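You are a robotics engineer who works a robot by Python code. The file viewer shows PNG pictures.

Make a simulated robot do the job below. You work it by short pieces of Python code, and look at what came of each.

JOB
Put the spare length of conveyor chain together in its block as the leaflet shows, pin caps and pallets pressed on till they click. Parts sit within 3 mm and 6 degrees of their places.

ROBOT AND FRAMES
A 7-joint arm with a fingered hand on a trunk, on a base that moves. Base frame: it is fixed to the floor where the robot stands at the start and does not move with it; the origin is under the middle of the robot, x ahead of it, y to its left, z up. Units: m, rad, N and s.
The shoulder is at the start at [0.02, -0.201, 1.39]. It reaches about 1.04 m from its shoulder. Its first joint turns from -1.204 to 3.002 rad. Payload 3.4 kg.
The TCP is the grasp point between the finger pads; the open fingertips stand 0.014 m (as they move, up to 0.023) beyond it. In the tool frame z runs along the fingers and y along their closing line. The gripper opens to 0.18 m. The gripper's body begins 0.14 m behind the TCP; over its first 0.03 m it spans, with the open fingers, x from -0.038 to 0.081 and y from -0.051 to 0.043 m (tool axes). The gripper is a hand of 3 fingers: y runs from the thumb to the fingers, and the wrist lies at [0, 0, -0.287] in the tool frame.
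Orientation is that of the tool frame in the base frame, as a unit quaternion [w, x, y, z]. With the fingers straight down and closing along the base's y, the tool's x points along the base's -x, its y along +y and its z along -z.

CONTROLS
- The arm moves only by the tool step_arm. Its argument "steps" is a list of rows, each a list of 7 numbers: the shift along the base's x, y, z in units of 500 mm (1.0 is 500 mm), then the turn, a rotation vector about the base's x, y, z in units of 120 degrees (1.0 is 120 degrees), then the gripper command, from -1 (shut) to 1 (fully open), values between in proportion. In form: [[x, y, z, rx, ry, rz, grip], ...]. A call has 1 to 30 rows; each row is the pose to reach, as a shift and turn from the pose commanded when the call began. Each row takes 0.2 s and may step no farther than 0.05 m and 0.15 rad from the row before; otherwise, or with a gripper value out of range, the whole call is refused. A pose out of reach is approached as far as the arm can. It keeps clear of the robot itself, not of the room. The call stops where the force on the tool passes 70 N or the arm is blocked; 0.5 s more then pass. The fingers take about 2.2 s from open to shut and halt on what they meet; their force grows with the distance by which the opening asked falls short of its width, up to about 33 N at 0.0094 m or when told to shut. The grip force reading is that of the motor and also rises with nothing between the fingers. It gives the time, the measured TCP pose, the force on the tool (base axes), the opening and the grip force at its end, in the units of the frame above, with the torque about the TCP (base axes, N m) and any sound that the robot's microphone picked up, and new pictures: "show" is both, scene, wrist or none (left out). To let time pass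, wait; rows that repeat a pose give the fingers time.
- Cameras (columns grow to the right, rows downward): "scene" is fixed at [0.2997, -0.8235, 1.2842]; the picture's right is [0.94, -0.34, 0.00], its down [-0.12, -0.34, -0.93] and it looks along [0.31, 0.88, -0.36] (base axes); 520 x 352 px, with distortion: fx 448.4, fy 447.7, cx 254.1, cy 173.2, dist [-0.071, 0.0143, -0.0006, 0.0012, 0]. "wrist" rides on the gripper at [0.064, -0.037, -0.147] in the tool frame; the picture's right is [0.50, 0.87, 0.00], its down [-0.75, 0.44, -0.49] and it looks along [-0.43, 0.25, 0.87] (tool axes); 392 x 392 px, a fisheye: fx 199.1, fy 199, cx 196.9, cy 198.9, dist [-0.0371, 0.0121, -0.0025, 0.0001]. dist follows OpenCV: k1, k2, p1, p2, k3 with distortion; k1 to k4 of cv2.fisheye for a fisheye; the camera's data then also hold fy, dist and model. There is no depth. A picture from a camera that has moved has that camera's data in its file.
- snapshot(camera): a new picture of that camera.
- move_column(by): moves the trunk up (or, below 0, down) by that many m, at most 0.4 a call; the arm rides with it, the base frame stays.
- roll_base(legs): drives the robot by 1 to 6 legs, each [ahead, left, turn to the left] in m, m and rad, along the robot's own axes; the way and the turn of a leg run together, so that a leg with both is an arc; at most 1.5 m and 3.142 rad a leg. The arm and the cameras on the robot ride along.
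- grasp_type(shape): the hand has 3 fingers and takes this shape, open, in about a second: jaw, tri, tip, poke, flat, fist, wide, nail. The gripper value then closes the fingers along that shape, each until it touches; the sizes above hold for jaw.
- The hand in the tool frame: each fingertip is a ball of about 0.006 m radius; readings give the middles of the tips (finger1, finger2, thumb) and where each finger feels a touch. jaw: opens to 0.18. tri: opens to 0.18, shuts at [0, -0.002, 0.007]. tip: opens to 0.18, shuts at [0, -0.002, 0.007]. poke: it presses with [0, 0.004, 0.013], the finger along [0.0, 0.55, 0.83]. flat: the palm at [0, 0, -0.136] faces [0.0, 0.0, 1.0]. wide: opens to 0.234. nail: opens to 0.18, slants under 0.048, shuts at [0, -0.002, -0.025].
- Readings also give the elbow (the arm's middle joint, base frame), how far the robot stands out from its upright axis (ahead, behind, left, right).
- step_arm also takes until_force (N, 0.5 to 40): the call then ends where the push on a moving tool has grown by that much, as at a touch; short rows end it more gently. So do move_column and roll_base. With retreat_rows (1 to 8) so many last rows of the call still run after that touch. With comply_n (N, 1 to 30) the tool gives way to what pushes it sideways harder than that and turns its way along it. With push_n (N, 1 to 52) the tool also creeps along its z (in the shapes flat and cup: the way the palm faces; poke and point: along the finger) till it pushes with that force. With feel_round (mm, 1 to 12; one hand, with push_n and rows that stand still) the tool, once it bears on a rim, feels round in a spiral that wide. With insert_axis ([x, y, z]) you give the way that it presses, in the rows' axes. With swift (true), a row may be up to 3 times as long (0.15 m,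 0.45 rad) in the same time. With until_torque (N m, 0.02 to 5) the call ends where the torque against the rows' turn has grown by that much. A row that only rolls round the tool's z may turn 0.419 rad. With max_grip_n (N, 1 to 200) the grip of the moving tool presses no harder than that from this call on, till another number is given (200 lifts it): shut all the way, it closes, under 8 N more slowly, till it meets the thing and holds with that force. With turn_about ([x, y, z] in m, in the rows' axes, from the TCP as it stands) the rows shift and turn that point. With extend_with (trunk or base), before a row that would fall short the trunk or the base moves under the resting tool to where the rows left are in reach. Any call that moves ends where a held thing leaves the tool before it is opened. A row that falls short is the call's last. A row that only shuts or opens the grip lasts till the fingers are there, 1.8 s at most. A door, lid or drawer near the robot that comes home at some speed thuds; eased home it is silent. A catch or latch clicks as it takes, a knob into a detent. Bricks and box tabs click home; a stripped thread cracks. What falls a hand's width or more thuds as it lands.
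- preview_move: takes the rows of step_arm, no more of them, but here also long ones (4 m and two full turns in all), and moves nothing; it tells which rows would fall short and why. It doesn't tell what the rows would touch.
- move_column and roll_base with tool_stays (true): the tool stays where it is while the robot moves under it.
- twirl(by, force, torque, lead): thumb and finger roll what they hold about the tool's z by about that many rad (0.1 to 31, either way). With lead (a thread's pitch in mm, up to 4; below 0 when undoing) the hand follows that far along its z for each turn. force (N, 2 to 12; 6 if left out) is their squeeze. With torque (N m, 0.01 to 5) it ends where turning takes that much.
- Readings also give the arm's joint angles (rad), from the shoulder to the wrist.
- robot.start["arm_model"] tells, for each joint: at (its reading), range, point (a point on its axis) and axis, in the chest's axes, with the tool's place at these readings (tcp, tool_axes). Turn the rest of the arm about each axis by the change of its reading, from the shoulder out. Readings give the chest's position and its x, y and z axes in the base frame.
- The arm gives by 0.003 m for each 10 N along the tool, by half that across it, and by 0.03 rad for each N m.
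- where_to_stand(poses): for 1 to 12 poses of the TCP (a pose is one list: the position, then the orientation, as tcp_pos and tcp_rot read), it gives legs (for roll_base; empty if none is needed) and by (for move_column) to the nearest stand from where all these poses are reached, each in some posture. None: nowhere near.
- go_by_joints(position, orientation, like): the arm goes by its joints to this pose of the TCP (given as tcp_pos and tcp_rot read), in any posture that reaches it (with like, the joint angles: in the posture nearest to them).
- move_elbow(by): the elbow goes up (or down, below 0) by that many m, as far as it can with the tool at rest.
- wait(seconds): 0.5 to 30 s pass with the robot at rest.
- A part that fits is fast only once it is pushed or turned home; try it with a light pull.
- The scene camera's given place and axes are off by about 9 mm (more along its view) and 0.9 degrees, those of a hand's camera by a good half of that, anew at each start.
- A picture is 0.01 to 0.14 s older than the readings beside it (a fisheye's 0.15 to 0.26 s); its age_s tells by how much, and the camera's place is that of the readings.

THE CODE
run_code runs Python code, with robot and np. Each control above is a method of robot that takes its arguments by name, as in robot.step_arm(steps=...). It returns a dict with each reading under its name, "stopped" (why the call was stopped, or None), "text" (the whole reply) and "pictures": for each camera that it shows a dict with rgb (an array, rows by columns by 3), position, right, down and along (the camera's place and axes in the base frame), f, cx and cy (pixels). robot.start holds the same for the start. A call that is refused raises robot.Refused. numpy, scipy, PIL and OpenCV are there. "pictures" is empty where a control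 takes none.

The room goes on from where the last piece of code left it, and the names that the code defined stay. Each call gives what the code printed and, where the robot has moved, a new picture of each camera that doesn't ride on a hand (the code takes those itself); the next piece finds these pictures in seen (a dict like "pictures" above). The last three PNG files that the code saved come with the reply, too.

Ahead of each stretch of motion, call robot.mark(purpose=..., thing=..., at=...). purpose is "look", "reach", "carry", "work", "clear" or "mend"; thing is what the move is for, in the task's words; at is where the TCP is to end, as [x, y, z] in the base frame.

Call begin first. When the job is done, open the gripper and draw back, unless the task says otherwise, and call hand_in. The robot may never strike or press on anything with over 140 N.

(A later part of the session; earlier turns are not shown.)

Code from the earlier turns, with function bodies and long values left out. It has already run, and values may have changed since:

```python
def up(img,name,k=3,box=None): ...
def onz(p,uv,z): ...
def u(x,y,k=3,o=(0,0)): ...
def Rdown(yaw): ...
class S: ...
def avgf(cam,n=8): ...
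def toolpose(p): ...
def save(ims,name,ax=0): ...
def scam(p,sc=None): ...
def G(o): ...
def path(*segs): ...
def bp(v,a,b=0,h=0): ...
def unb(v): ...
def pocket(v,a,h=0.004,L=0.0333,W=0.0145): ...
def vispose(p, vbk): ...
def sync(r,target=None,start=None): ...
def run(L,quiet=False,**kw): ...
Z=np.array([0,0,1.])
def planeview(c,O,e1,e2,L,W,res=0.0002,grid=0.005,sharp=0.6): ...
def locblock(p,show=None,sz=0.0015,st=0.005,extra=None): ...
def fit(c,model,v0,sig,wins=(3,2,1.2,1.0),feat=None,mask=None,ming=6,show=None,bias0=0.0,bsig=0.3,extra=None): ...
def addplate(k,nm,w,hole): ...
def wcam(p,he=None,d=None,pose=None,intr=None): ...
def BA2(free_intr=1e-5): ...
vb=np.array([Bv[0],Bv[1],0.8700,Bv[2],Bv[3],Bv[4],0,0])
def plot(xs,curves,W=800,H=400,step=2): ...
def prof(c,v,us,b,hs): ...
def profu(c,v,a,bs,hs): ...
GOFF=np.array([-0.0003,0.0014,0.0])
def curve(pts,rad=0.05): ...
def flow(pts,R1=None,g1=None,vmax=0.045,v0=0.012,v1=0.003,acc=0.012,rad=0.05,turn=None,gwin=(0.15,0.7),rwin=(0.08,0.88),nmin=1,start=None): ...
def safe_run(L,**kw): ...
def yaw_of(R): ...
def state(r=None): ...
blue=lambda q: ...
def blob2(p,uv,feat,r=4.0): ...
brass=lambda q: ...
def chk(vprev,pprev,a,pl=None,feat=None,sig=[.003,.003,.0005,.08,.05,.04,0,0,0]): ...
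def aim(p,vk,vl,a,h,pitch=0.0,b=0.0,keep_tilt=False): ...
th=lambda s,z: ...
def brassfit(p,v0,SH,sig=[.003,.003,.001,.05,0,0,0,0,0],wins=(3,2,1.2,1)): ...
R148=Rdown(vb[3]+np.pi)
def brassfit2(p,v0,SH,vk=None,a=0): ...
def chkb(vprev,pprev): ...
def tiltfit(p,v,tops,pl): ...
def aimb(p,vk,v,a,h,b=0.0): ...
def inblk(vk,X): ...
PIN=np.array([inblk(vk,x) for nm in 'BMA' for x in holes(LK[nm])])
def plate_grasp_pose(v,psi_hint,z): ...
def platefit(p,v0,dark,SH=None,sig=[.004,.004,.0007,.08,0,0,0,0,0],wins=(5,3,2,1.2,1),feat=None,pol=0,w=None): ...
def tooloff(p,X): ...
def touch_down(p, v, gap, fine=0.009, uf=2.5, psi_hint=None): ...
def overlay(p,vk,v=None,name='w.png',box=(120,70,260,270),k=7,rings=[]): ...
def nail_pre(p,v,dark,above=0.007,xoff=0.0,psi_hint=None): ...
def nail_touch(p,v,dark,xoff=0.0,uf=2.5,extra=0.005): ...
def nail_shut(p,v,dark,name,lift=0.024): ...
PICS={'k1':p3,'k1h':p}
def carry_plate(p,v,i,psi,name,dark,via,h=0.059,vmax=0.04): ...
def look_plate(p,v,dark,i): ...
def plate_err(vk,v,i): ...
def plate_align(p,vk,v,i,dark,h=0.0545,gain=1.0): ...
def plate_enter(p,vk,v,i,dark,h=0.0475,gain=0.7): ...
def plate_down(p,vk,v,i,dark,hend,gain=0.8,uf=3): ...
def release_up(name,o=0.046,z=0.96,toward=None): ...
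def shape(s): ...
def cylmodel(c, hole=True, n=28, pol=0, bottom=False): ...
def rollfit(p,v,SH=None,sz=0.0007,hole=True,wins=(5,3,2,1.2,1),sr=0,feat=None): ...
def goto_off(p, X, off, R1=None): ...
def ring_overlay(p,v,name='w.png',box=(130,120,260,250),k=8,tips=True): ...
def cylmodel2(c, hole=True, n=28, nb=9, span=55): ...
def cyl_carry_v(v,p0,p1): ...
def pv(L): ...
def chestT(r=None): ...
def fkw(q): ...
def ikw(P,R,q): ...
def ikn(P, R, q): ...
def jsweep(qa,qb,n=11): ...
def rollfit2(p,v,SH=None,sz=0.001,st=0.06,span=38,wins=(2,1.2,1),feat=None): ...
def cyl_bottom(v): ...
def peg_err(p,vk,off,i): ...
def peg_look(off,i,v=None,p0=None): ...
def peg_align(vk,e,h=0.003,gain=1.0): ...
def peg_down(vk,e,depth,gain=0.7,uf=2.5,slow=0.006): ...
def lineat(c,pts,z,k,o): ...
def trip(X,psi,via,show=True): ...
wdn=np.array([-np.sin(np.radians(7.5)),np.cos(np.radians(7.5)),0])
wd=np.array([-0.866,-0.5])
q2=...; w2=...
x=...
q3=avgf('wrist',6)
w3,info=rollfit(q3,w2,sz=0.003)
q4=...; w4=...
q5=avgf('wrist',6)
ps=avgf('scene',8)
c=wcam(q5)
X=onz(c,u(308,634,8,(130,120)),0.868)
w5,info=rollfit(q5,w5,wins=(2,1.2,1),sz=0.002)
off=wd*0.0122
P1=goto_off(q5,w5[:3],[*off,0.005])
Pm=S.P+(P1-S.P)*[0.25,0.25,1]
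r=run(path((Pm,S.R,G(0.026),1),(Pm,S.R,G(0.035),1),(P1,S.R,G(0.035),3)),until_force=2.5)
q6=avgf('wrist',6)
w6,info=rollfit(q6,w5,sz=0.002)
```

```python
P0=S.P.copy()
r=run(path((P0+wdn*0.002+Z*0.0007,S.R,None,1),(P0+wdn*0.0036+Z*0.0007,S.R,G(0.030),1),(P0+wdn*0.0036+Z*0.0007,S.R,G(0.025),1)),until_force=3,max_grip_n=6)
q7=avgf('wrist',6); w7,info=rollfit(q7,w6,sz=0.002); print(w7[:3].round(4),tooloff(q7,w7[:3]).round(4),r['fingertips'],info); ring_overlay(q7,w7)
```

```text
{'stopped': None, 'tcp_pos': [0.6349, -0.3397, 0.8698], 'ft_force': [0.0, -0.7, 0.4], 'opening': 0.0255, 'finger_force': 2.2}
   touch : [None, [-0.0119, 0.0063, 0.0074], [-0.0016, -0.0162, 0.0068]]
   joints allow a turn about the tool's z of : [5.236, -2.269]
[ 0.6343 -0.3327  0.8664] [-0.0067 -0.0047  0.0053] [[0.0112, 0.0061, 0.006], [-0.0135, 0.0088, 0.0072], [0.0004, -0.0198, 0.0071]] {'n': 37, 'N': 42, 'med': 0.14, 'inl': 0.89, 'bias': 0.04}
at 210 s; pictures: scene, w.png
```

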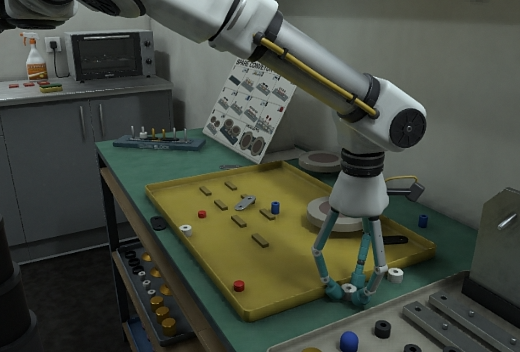

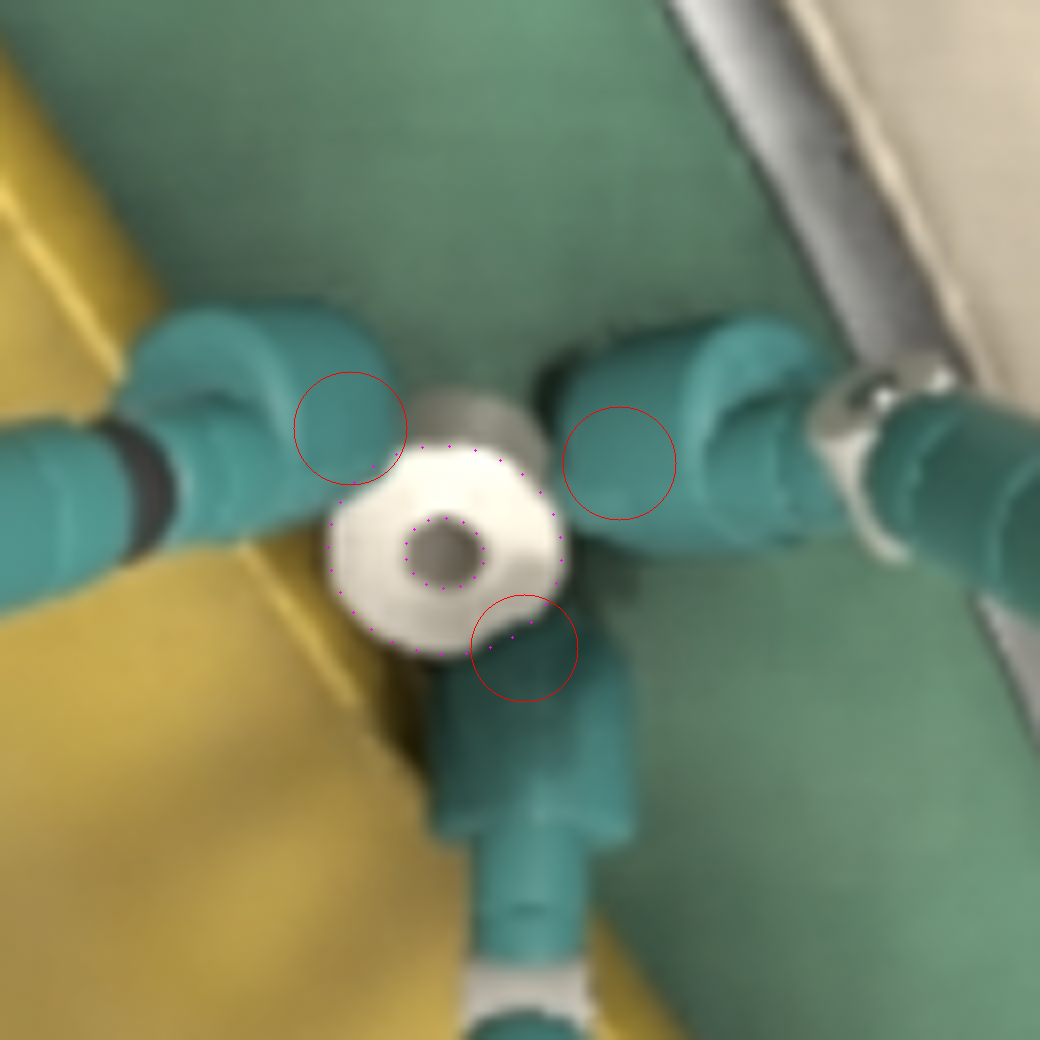

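```python
robot.mark(purpose='work',thing='white roller',at=(S.P-wdn*0.010).round(3).tolist())
r=run(path((S.P-wdn*0.010+Z*0.0008,S.R,None,3)),until_force=3)
q8=avgf('wrist',6); w8,info=rollfit(q8,cyl_carry_v(w7,q7,q8),sz=0.002); print(w8[:3].round(4),tooloff(q8,w8[:3]).round(4),r['fingertips'],info); ring_overlay(q8,w8)
```

```text
{'stopped': None, 'tcp_pos': [0.6364, -0.3486, 0.8722], 'ft_force': [0.1, -0.2, 0.3], 'opening': 0.025, 'finger_force': 1.6}
   touch : [None, [-0.0121, 0.0051, 0.0068], [-0.002, -0.0163, 0.0068]]
   joints allow a turn about the tool's z of : [5.236, -2.094]
[ 0.6332 -0.3429  0.8691] [-0.007  -0.0045  0.0049] [[0.0089, 0.0058, 0.0049], [-0.0135, 0.0088, 0.0072], [0.0004, -0.0198, 0.0071]] {'n': 34, 'N': 42, 'med': 0.12, 'inl': 0.88, 'bias': 0.03}
at 211 s; pictures: scene, w.png
```

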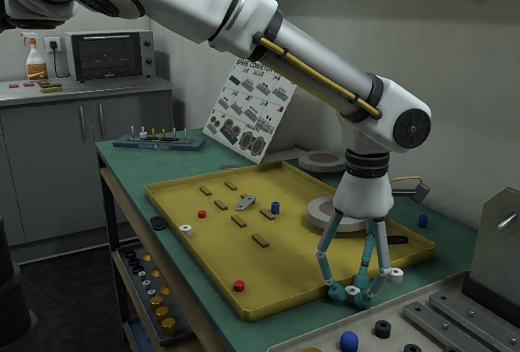

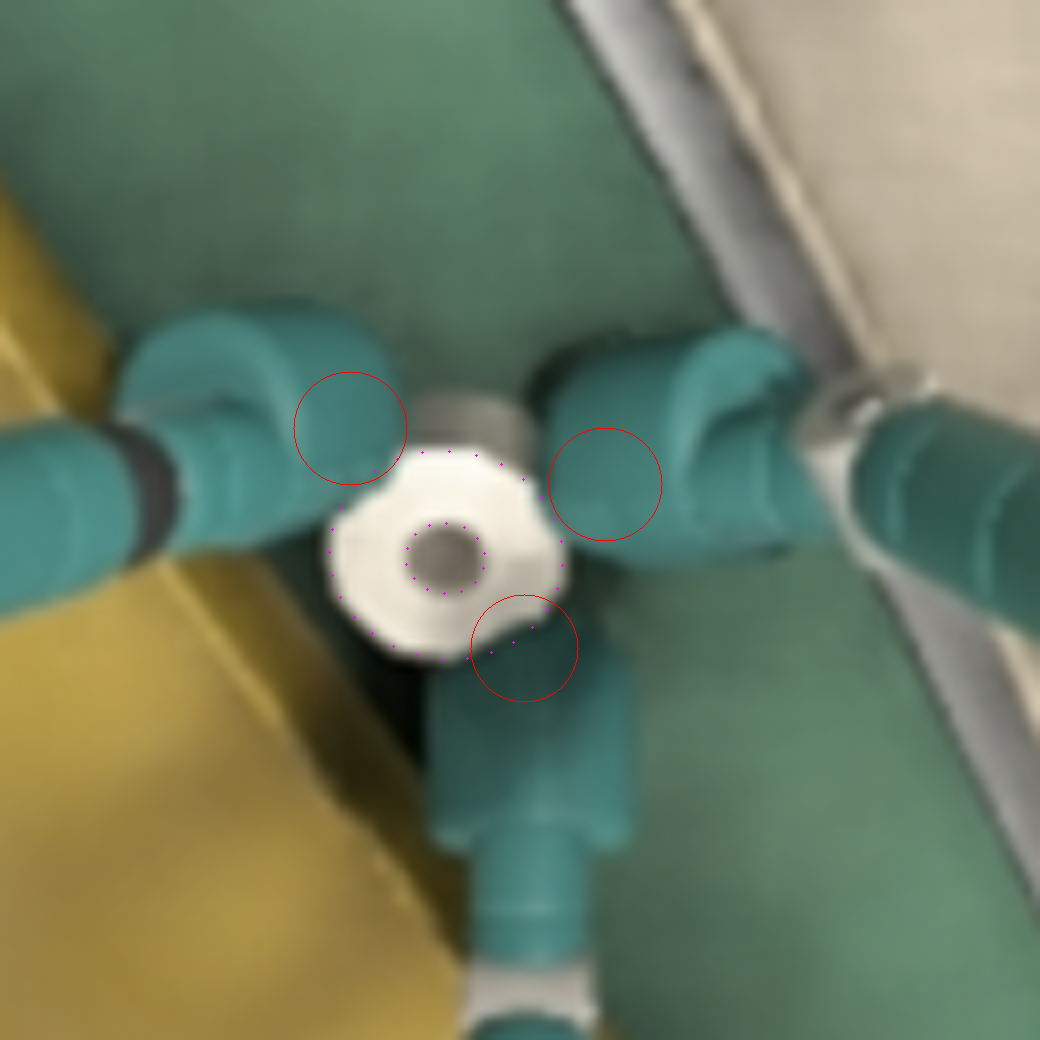

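```python
P1=goto_off(q8,w8[:3]-Z*0.001,[*(wd*0.002),0.0028]); print(P1-S.P)
robot.mark(purpose='reach',thing='white roller',at=P1.round(3).tolist())
r=run(path((S.P-Z*0.001,S.R,G(0.033),1),(P1,S.R,None,2),(P1,S.R,None,1)),until_force=3)
q9=avgf('wrist',6); w9,info=rollfit(q9,w8-[0,0,0.001,0,0,0,0,0],sz=0.002); o=tooloff(q9,w9[:3]); print(w9[:3].round(4),o.round(4),r['fingertips'],info); ring_overlay(q9,w9)
if np.linalg.norm(o[:2])<0.004 and o[2]<0.0045:
    r=run([(S.P,S.R,-1.0)],max_grip_n=8)
    q10=avgf('wrist',6); w10,info=rollfit(q10,w9,sz=0.002); print(tooloff(q10,w10[:3]).round(4),r['fingertips'],info); ring_overlay(q10,w10)
```

```text
[-0.0005  0.0063 -0.003 ]
{'stopped': None, 'tcp_pos': [0.6379, -0.3444, 0.8681], 'ft_force': [0.9, 0.1, 0.8], 'opening': 0.0316, 'finger_force': 0.0}
   joints allow a turn about the tool's z of : [5.236, -2.094]
[ 0.635  -0.3401  0.8672] [-0.0038 -0.0035  0.0019] [[0.019, 0.011, 0.0068], [-0.0195, 0.0109, 0.0068], [0.0005, -0.0222, 0.0082]] {'n': 40, 'N': 42, 'med': 0.13, 'inl': 1.0, 'bias': 0.04}
at 213 s; pictures: scene, w.png
```

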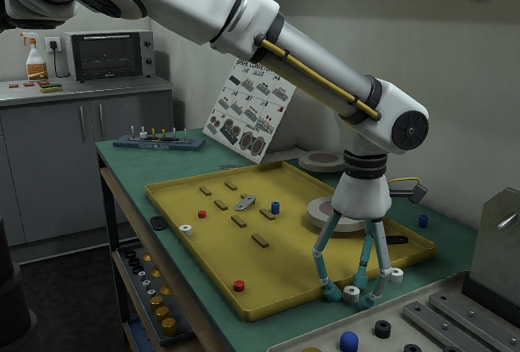

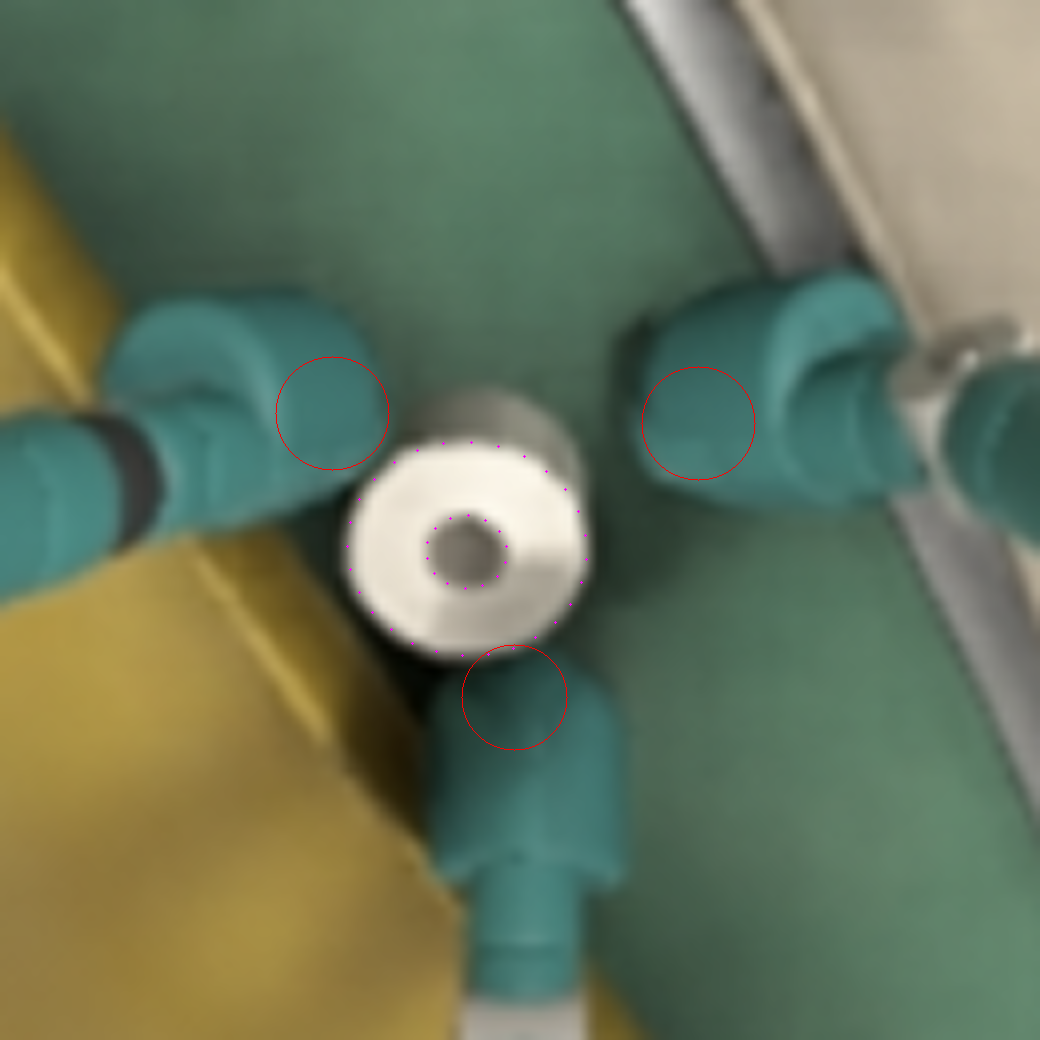

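```python
P1=goto_off(q9,w9[:3],[*(wd*0.0025),0.0024])
r=run(path((P1,S.R,G(0.028),1),(P1,S.R,-1.0,1)),max_grip_n=8)
q10=avgf('wrist',6); w10,info=rollfit(q10,w9,sz=0.002); print(tooloff(q10,w10[:3]).round(4),r['fingertips'],info); ring_overlay(q10,w10)
```

```text
{'stopped': None, 'tcp_pos': [0.6351, -0.339, 0.8694], 'ft_force': [-0.1, 0.7, -0.2], 'opening': 0.0228, 'finger_force': 8.3}
   touch : [[0.0105, 0.0073, 0.0067], [-0.0111, 0.0058, 0.0074], [-0.0015, -0.0127, 0.0066]]
   joints allow a turn about the tool's z of : [5.236, -2.269]
[-0.0013  0.0005  0.0034] [[0.0142, 0.0077, 0.0061], [-0.014, 0.0075, 0.0062], [0.0001, -0.0162, 0.0063]] {'n': 35, 'N': 42, 'med': 0.11, 'inl': 0.91, 'bias': 0.02}
at 214 s; pictures: scene, w.png
```

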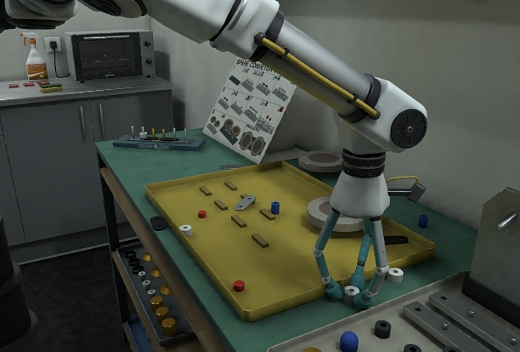

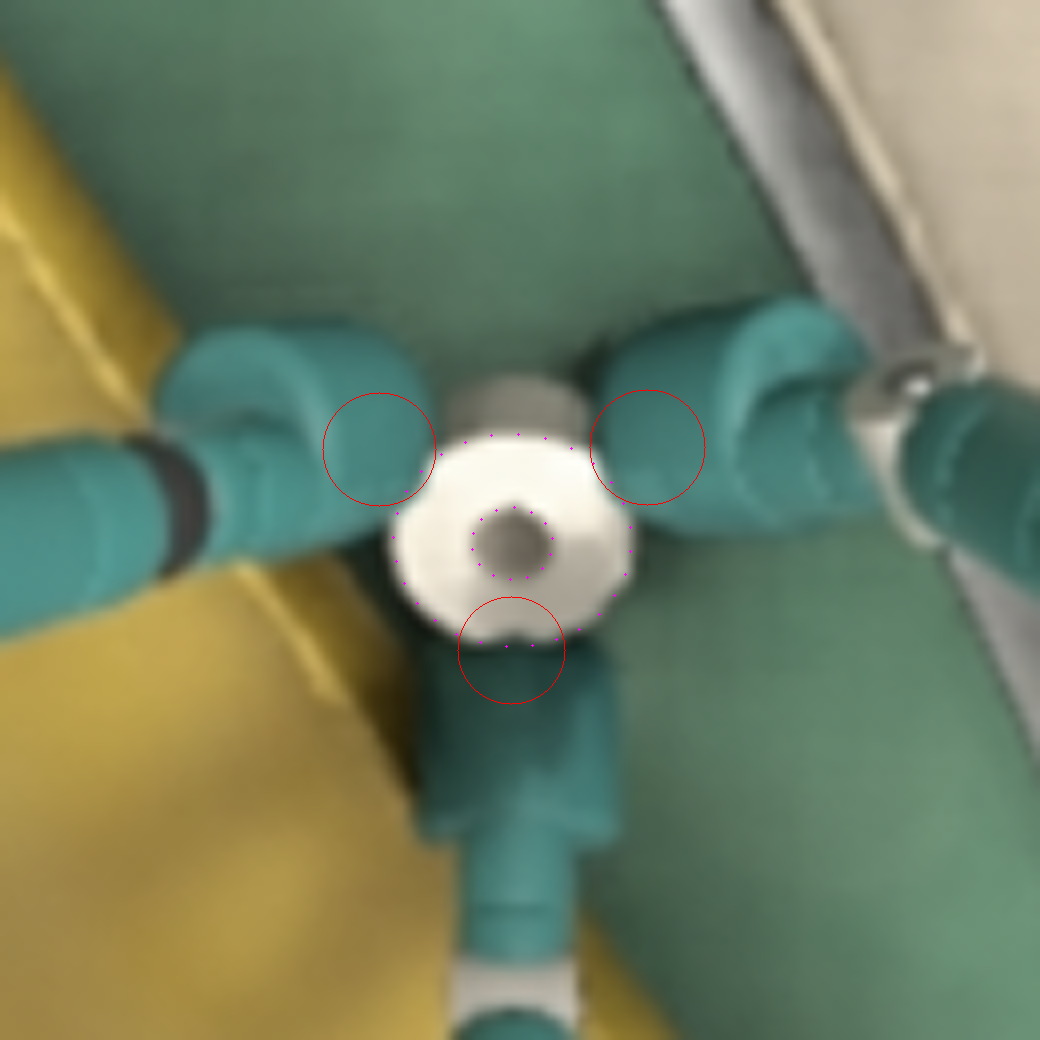

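```python
def carry_round(p,w,i,name,via,R1=None,h=0.008,lift=0.03,grip=10,turn=None,look=True):
    R1=R148.copy() if R1 is None else R1
    Xt=bp(vb,PIN[i,0],PIN[i,1],PIN[i,2]+w[5]+h); P1=goto_off(p,Xt,tooloff(p,w[:3]),R1)
    robot.mark(purpose='carry',thing=name,at=P1.round(3).tolist())
    L=path((S.P+Z*0.006,S.R,None,1),(S.P+Z*lift,S.R,None,2))
    via=[np.array(v,float) for v in via]; dirn=P1-via[-1]; dirn[2]=0; dirn/=np.linalg.norm(dirn)
    L+=flow(via+[P1-dirn*0.04+Z*0.024,P1],R1,vmax=0.045,v0=0.018,rad=0.1,turn=turn,start=L[-1]); L+=[L[-1]]*2
    return safe_run(L,max_grip_n=grip)
def round_inhand(p0,w0,i,sz=0.0015,feat=None):
    q=avgf('wrist',8); vk,info=locblock(q); w,info=rollfit(q,cyl_carry_v(w0,p0,q),feat=feat); SH=[]
    x,info=rollfit2(q,w,SH,sz,feat=feat); ob=tooloff(q,cyl_bottom(x))
    print('top',tooloff(q,x[:3]).round(4),'bottom',ob.round(4),'tilt',np.degrees(x[6:8]).round(1),info,'touch centre',np.mean(S.last['touch'],0).round(4) if S.last.get('touch') and all(S.last['touch']) else S.last.get('touch'))
    e=peg_err(q,vk,ob,i); print('err',(e*1000).round(2)); save(SH,'f.png',1); overlay(q,vk,None)
    return q,vk,x,ob,e
r=carry_round(q10,w10,2,'white roller',[S.P+[0,0.02,0.085],[0.61,0.08,0.96]])
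if r: q4,vk,x4,offB,e=round_inhand(q10,w10,2)
```

```text
{'stopped': None, 'tcp_pos': [0.4756, 0.6289, 0.9369], 'ft_force': [-0.2, -0.2, -1.0], 'opening': 0.0224, 'finger_force': 10.4}
   mean force : [0.23, -0.16, -0.07]
   touch : [[0.0085, 0.0063, 0.006], [-0.0107, 0.0058, 0.0062], [-0.0014, -0.0119, 0.0062]]
   joints allow a turn about the tool's z of : [2.443, -3.491]
top [-0.0012  0.0003  0.0023] bottom [-0.0006  0.0001  0.0183] tilt [-0.4 -2.4] {'n': 55, 'N': 65, 'med': 0.12, 'inl': 0.93, 'bias': 0.0} touch centre [-0.0012  0.0001  0.0061]
err [ 1.41 -0.29  8.56]
at 222 s; pictures: scene, f.png, w.png
```

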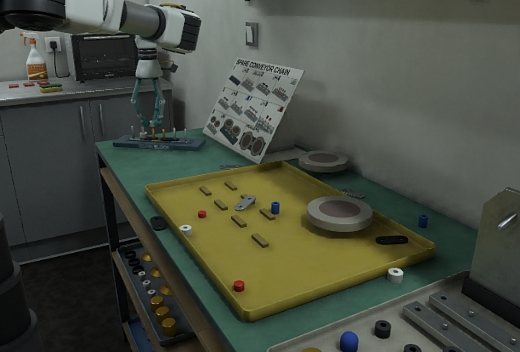

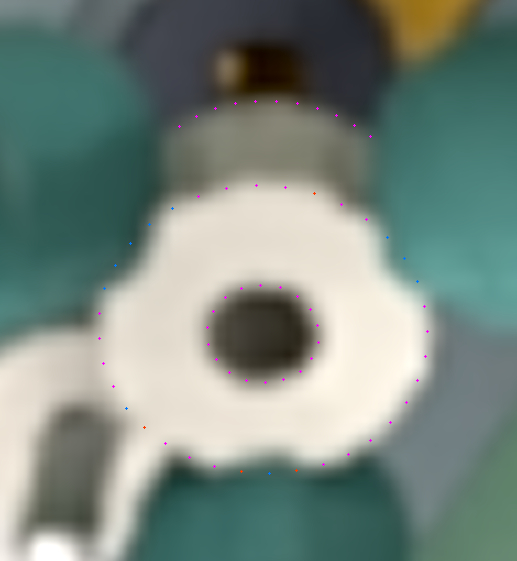

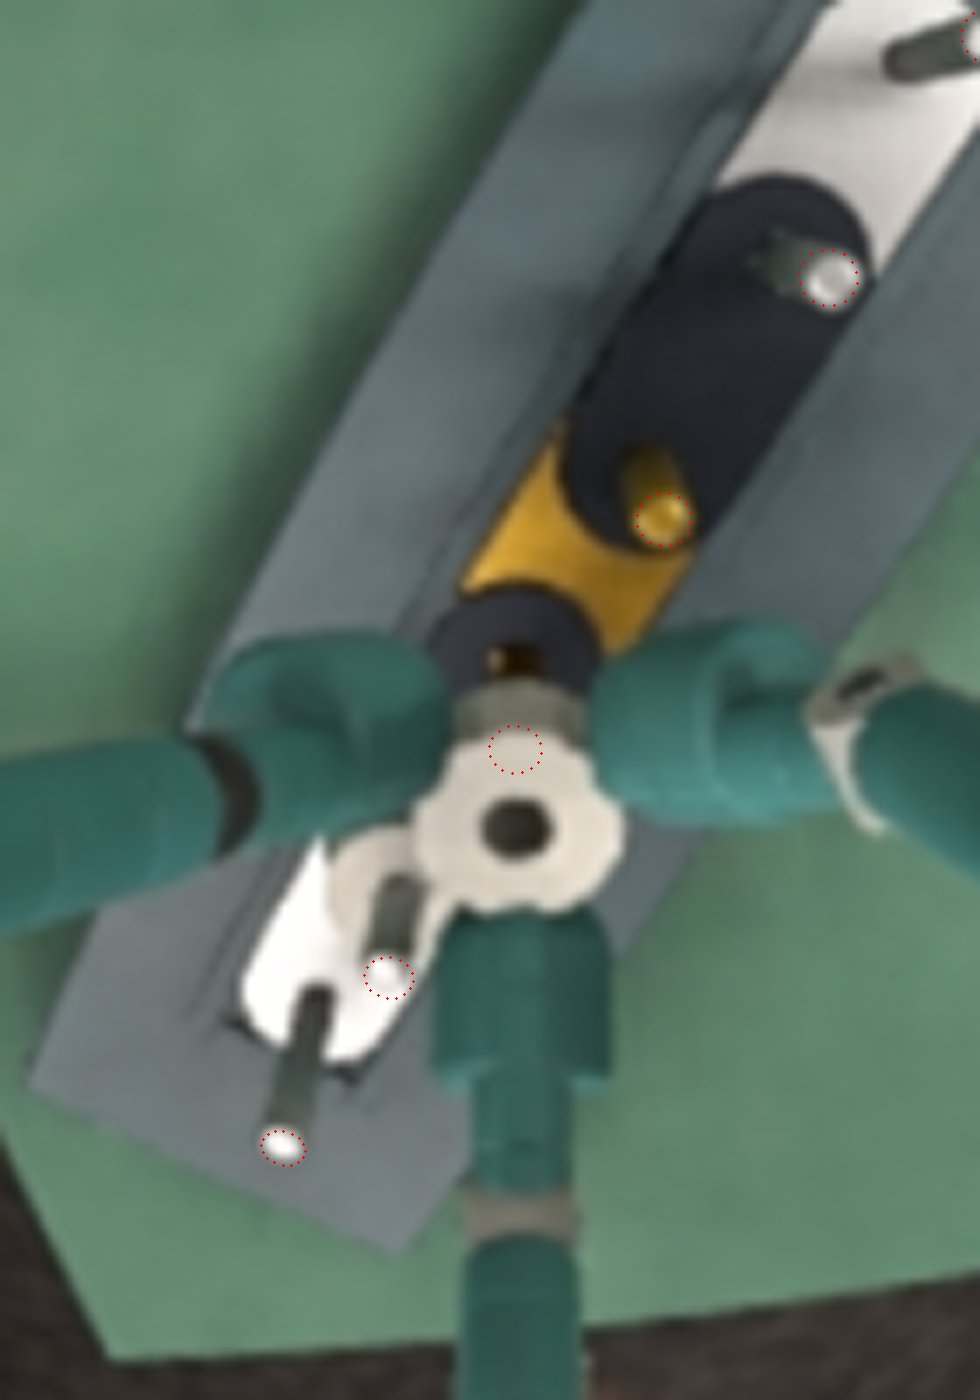

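```python
def peg_place(vk,e,off,i,depth,x=None,q=None,tol=0.0012):
    for k in range(3):
        peg_align(vk,e); qq,vk,e=peg_look(off,i)
        if np.linalg.norm(e[:2])<tol: break
    else: print('not aligned'); return None
    r=peg_down(vk,e,depth)
    return peg_look(off,i,x,q)
res=peg_place(vk,e,offB,2,0.035,x4,q4)
```

```text
err mm [0.89 0.95 3.6 ]
err mm [-0.16  0.11  2.08]
{'stopped': None, 'tcp_pos': [0.4738, 0.6296, 0.8943], 'ft_force': [-0.8, -0.2, -0.6], 'opening': 0.0228, 'finger_force': 10.0}
   touch : [[0.009, 0.0079, 0.0071], [-0.011, 0.0056, 0.0054], [-0.0005, -0.0124, 0.0058]]
   joints allow a turn about the tool's z of : [2.443, -3.491]
err mm [ -0.74  -0.42 -32.31]
top in hand [-0.0007 -0.0001  0.0016]
at 226 s; pictures: scene, w.png
```

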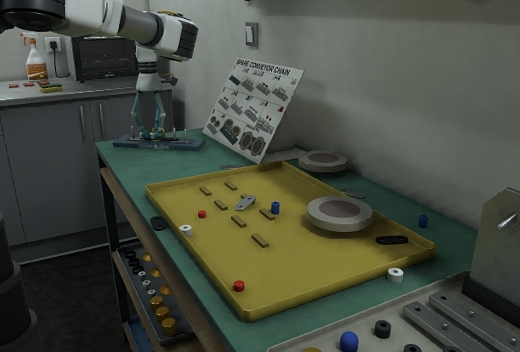

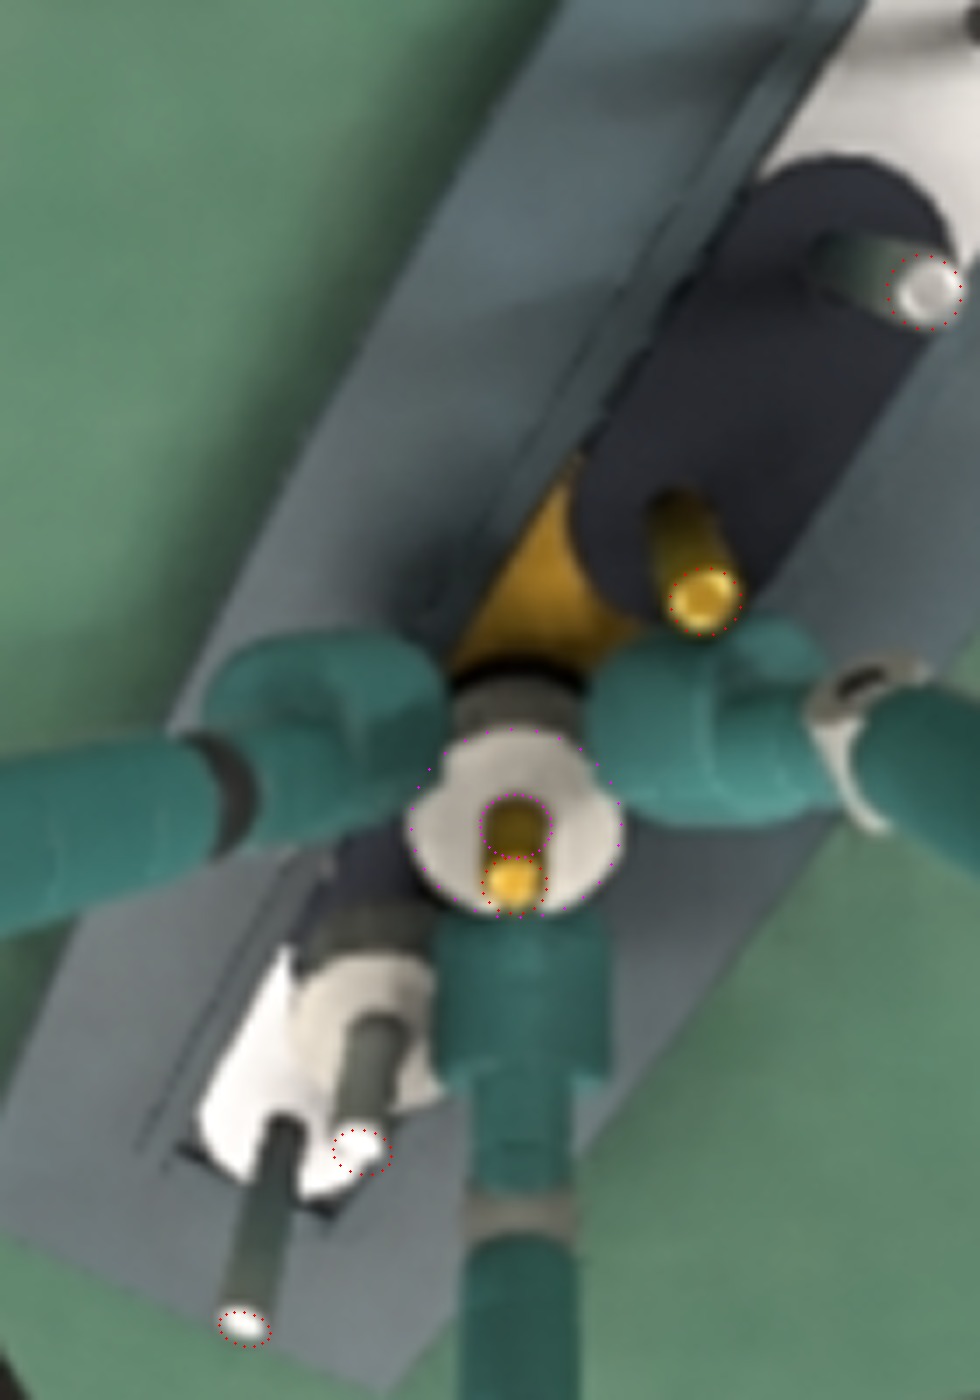

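```python
up(PICS['wh3']['rgb'],'full.png',3)
ps=avgf('scene',8); cs=scam(ps); up(ps['rgb'],'s.png',6,(360,160,520,330))
```

```text
at 226 s; pictures: full.png, s.png
```

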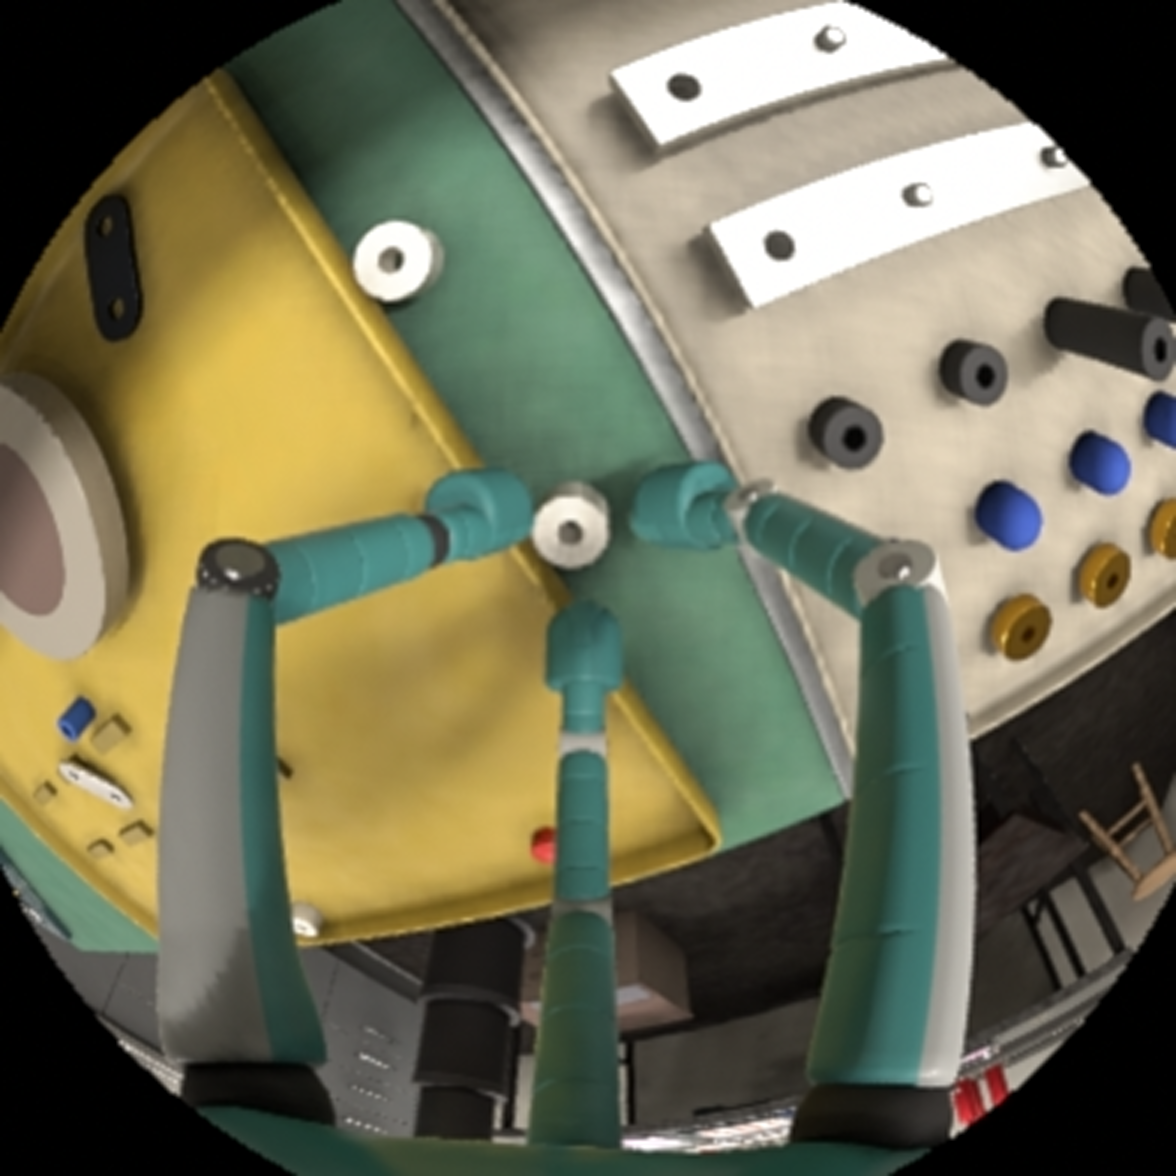

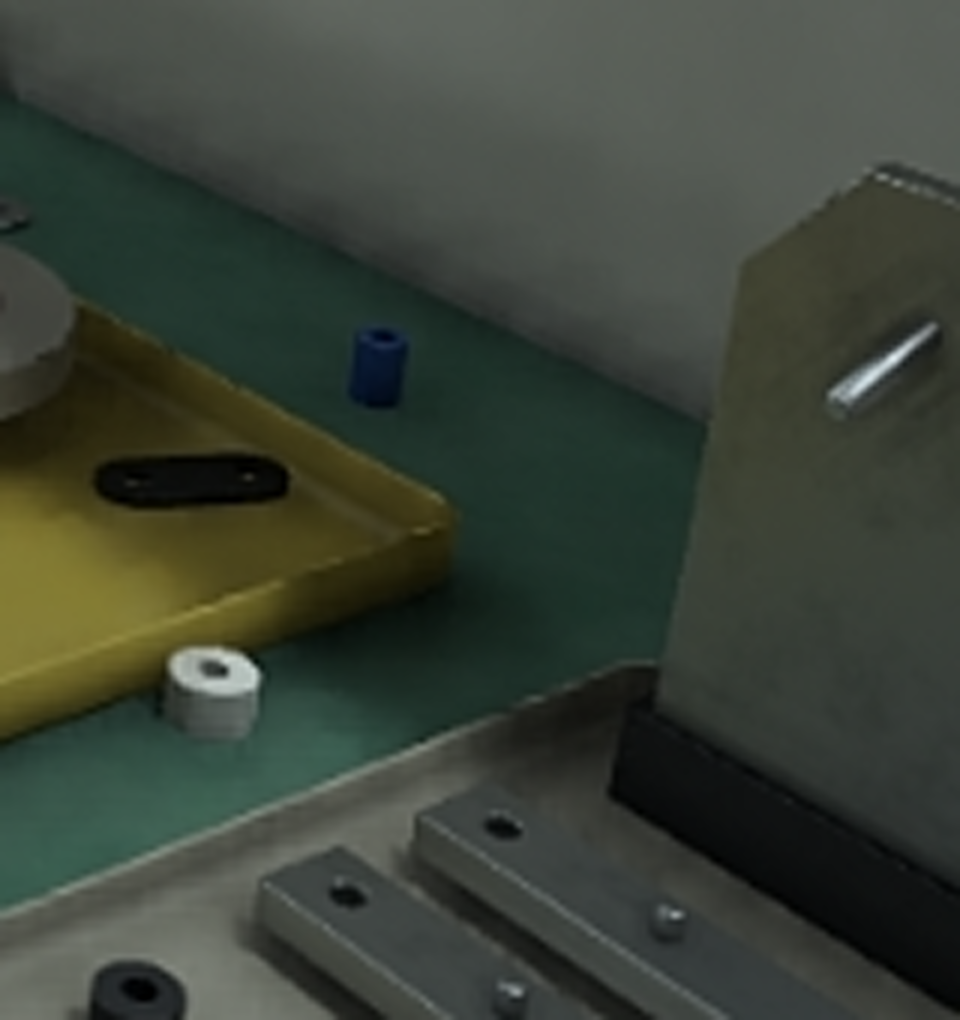

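```python
print('jig corner',onz(cs,u(610,792,6,(360,160)),0.856))
c=wcam(PICS['wh3']); w=np.array([0.731,-0.321,0.8683,0.0124,0.0042,0.016,0,0]); w,info=rollfit(PICS['wh3'],w); print(w.round(4),info)
a=lineat(c,[(270,178),(335,280),(410,390),(450,455)],0.8775,3,(0,0)); print('rim centre line',(np.polyval(a,w[0])-w[1])*0.991,a[0])
release_up('white roller',0.029)
R1=Rdown(np.radians(247.5))
Pg=w[:3]-wdn*0.0095-R1@GOFF+Z*0.026
robot.mark(purpose='reach',thing='white roller',at=Pg.round(3).tolist())
L=path((S.P+Z*0.012,S.R,None,1),(S.P+Z*0.045,S.R,None,2))
L+=flow([S.P+Z*0.075,np.array([0.62,0.05,0.96]),np.r_[Pg[:2]+[-0.02,0.04],0.945],Pg+Z*0.015,Pg],R1,G(0.035),v0=0.02,vmax=0.048,rad=0.1,gwin=(0.2,0.7),start=L[-1]); L+=[L[-1]]*2
r=safe_run(L); state()
p=avgf('wrist',6); PICS['wh4']=p
w,info=rollfit(p,w,sz=0.002); print(w.round(4),info,tooloff(p,w[:3]).round(4)); ring_overlay(p,w,box=(120,100,280,250),k=7)
```

```text
jig corner [ 0.8087 -0.3946  0.856 ]
[ 0.7329 -0.3209  0.8683  0.0124  0.0042  0.016   0.      0.    ] {'n': 42, 'N': 42, 'med': 0.12, 'inl': 1.0, 'bias': 0.06}
rim centre line 0.014677672643451475 0.13283863439145696
{'stopped': None, 'tcp_pos': [0.7333, -0.3287, 0.8945], 'ft_force': [-0.5, -1.0, 0.7], 'opening': 0.0368, 'finger_force': 0.0}
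   mean force : [-0.09, 0.4, -0.29]
   joints allow a turn about the tool's z of : [6.283, 0.0]
t 233.8 elbow [0.3983, -0.3104, 1.3227] q [1.494, 2.271, -2.04, 1.066, -1.246, 1.134, -2.906] tips [[0.0202, 0.0118, 0.0062], [-0.0216, 0.0124, 0.0069], [0.0, -0.0235, 0.0069]]
[ 0.736  -0.3223  0.8677  0.0124  0.0042  0.016   0.      0.    ] {'n': 40, 'N': 42, 'med': 0.15, 'inl': 0.85, 'bias': -0.02} [ 0.0092 -0.0022  0.0277]
at 234 s; pictures: scene, w.png
```

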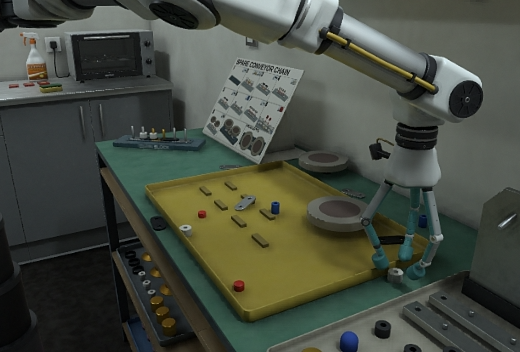

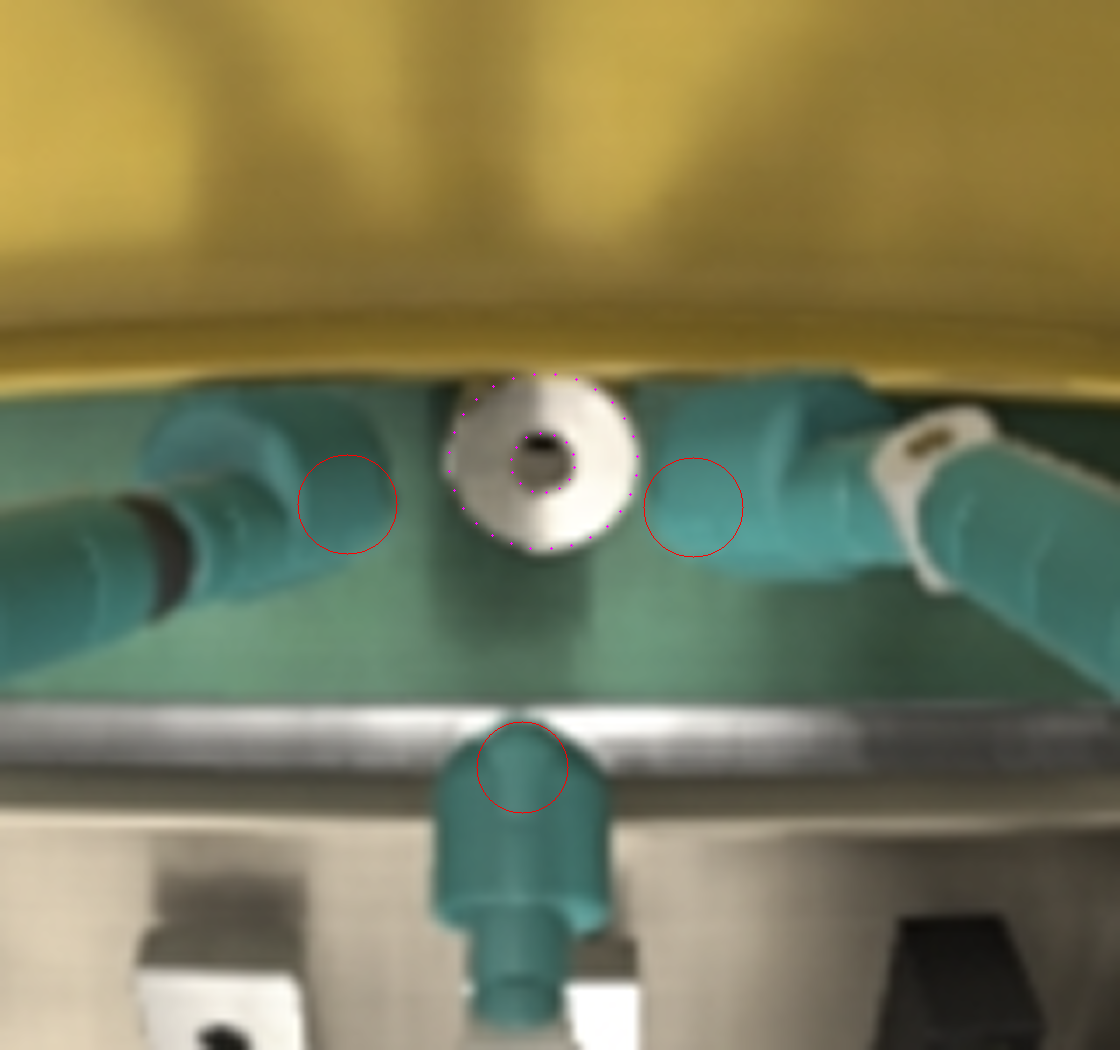

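```python
def wall_pinch(p,w,wd,delta=0.0103,zt=0.0045):
    wdw=toolpose(p)[1][:,:2]@wd; wdw[2]=0; wdw/=np.linalg.norm(wdw); off=wd*delta
    P1=goto_off(p,w[:3],[*off,0.0175])
    r=run(path((P1+Z*0.003,S.R,None,1),(P1,S.R,None,2)),quiet=True)
    q=avgf('wrist',6); w1,info=rollfit(q,w,sz=0.002); o=tooloff(q,w1[:3]); print('above',o.round(4),off.round(4))
    if np.linalg.norm(o[:2]-off)>0.003: ring_overlay(q,w1); return q,w1,wdw,False
    P1=goto_off(q,w1[:3],[*off,zt]); d=P1-S.P; dz=d[2]; d[2]=0
    r=run(path((S.P+d*0.7-Z*0.002,S.R,None,1),(S.P+d*0.7+Z*dz,S.R,None,4)),until_force=2)
    q=avgf('wrist',6); w2,info=rollfit(q,w1,sz=0.002); o=tooloff(q,w2[:3]); print('down',o.round(4),'delta',round(o[:2]@wd,4),'side',round(np.cross(wd,o[:2]),4)); ring_overlay(q,w2)
    return q,w2,wdw,not r['stopped']
def wall_pinch2(q,w,wd,delta=0.0088,zt=0.0045):
    P1=goto_off(q,w[:3],[*(wd*delta),zt])
    r=run(path((S.P+(P1-S.P)*0.6,S.R,None,1),(P1,S.R,G(0.030),1),(P1,S.R,G(0.025),1)),until_force=3,max_grip_n=6)
    q2=avgf('wrist',6); w2,info=rollfit(q2,w,sz=0.002); o=tooloff(q2,w2[:3]); print('pinched',o.round(4),'delta',round(o[:2]@wd,4),r['fingertips']); ring_overlay(q2,w2)
    return q2,w2
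wd=np.array([0.866,-0.5])
q2,w2,wdw,ok=wall_pinch(p,w,wd)
if ok: q3,w3=wall_pinch2(q2,w2,wd)
```

```text
above [ 0.008  -0.0056  0.0188] [ 0.0089 -0.0052]
{'stopped': None, 'tcp_pos': [0.7363, -0.3296, 0.8684], 'ft_force': [-1.7, -0.8, -0.2], 'opening': 0.0368, 'finger_force': 0.1}
   joints allow a turn about the tool's z of : [6.283, 0.0]
Traceback (most recent call last):
  File "code128", line 18, in <module>
    q2,w2,wdw,ok=wall_pinch(p,w,wd)
                 ~~~~~~~~~~^^^^^^^^
  File "code128", line 10, in wall_pinch
    q=avgf('wrist',6); w2,info=rollfit(q,w1,sz=0.002); o=tooloff(q,w2[:3]); print('down',o.round(4),'delta',round(o[:2]@wd,4),'side',round(np.cross(wd,o[:2]),4)); ring_overlay(q,w2)
                                                                                                                                     ~~~~~^^^^^^^^^^^^^^^^^^^^^^
TypeError: type numpy.ndarray doesn't define __round__ method
at 236 s; pictures: scene
```

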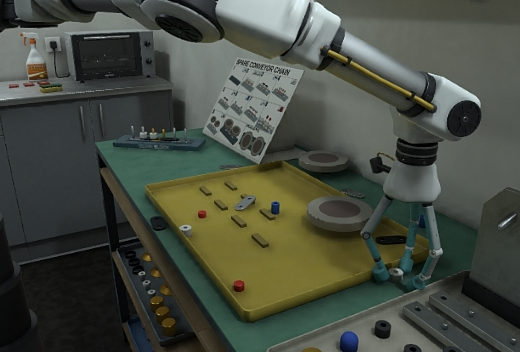

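```python
def wall_pinch(p,w,wd,delta=0.0103,zt=0.0045):
    wdw=toolpose(p)[1][:,:2]@wd; wdw[2]=0; wdw/=np.linalg.norm(wdw); off=wd*delta
    P1=goto_off(p,w[:3],[*off,0.0175])
    r=run(path((P1+Z*0.003,S.R,None,1),(P1,S.R,None,2)),quiet=True)
    q=avgf('wrist',6); w1,info=rollfit(q,w,sz=0.002); o=tooloff(q,w1[:3]); print('above',o.round(4),off.round(4))
    if np.linalg.norm(o[:2]-off)>0.003: ring_overlay(q,w1); return q,w1,wdw,False
    P1=goto_off(q,w1[:3],[*off,zt]); d=P1-S.P; dz=d[2]; d[2]=0
    r=run(path((S.P+d*0.7-Z*0.002,S.R,None,1),(S.P+d*0.7+Z*dz,S.R,None,4)),until_force=2)
    q=avgf('wrist',6); w2,info=rollfit(q,w1,sz=0.002); o=tooloff(q,w2[:3]); print('down',o.round(4),'delta',float(o[:2]@wd)); ring_overlay(q,w2)
    return q,w2,wdw,not r['stopped']
q2=avgf('wrist',6); w2,info=rollfit(q2,w,sz=0.002); o=tooloff(q2,w2[:3]); print('down',o.round(4),float(o[:2]@wd),info); ring_overlay(q2,w2,'w0.png')
if np.linalg.norm(o[:2]-wd*0.0103)<0.003: q3,w3=wall_pinch2(q2,w2,wd)
```

```text
down [ 0.0086 -0.0048  0.0052] 0.00982832796624428 {'n': 42, 'N': 42, 'med': 0.13, 'inl': 0.88, 'bias': -0.07}
{'stopped': None, 'tcp_pos': [0.7362, -0.3295, 0.8682], 'ft_force': [-0.3, -0.4, 0.1], 'opening': 0.0239, 'finger_force': 3.8}
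   touch : [[0.0122, 0.0058, 0.0057], [-0.003, 0.0026, 0.0047], [0.002, -0.0138, 0.0072]]
   joints allow a turn about the tool's z of : [6.283, 0.0]
pinched [ 0.0056 -0.003   0.004 ] delta 0.0063 [[0.0141, 0.0101, 0.0061], [-0.0082, 0.005, 0.0046], [0.0002, -0.0177, 0.006]]
at 238 s; pictures: scene, w0.png, w.png
```

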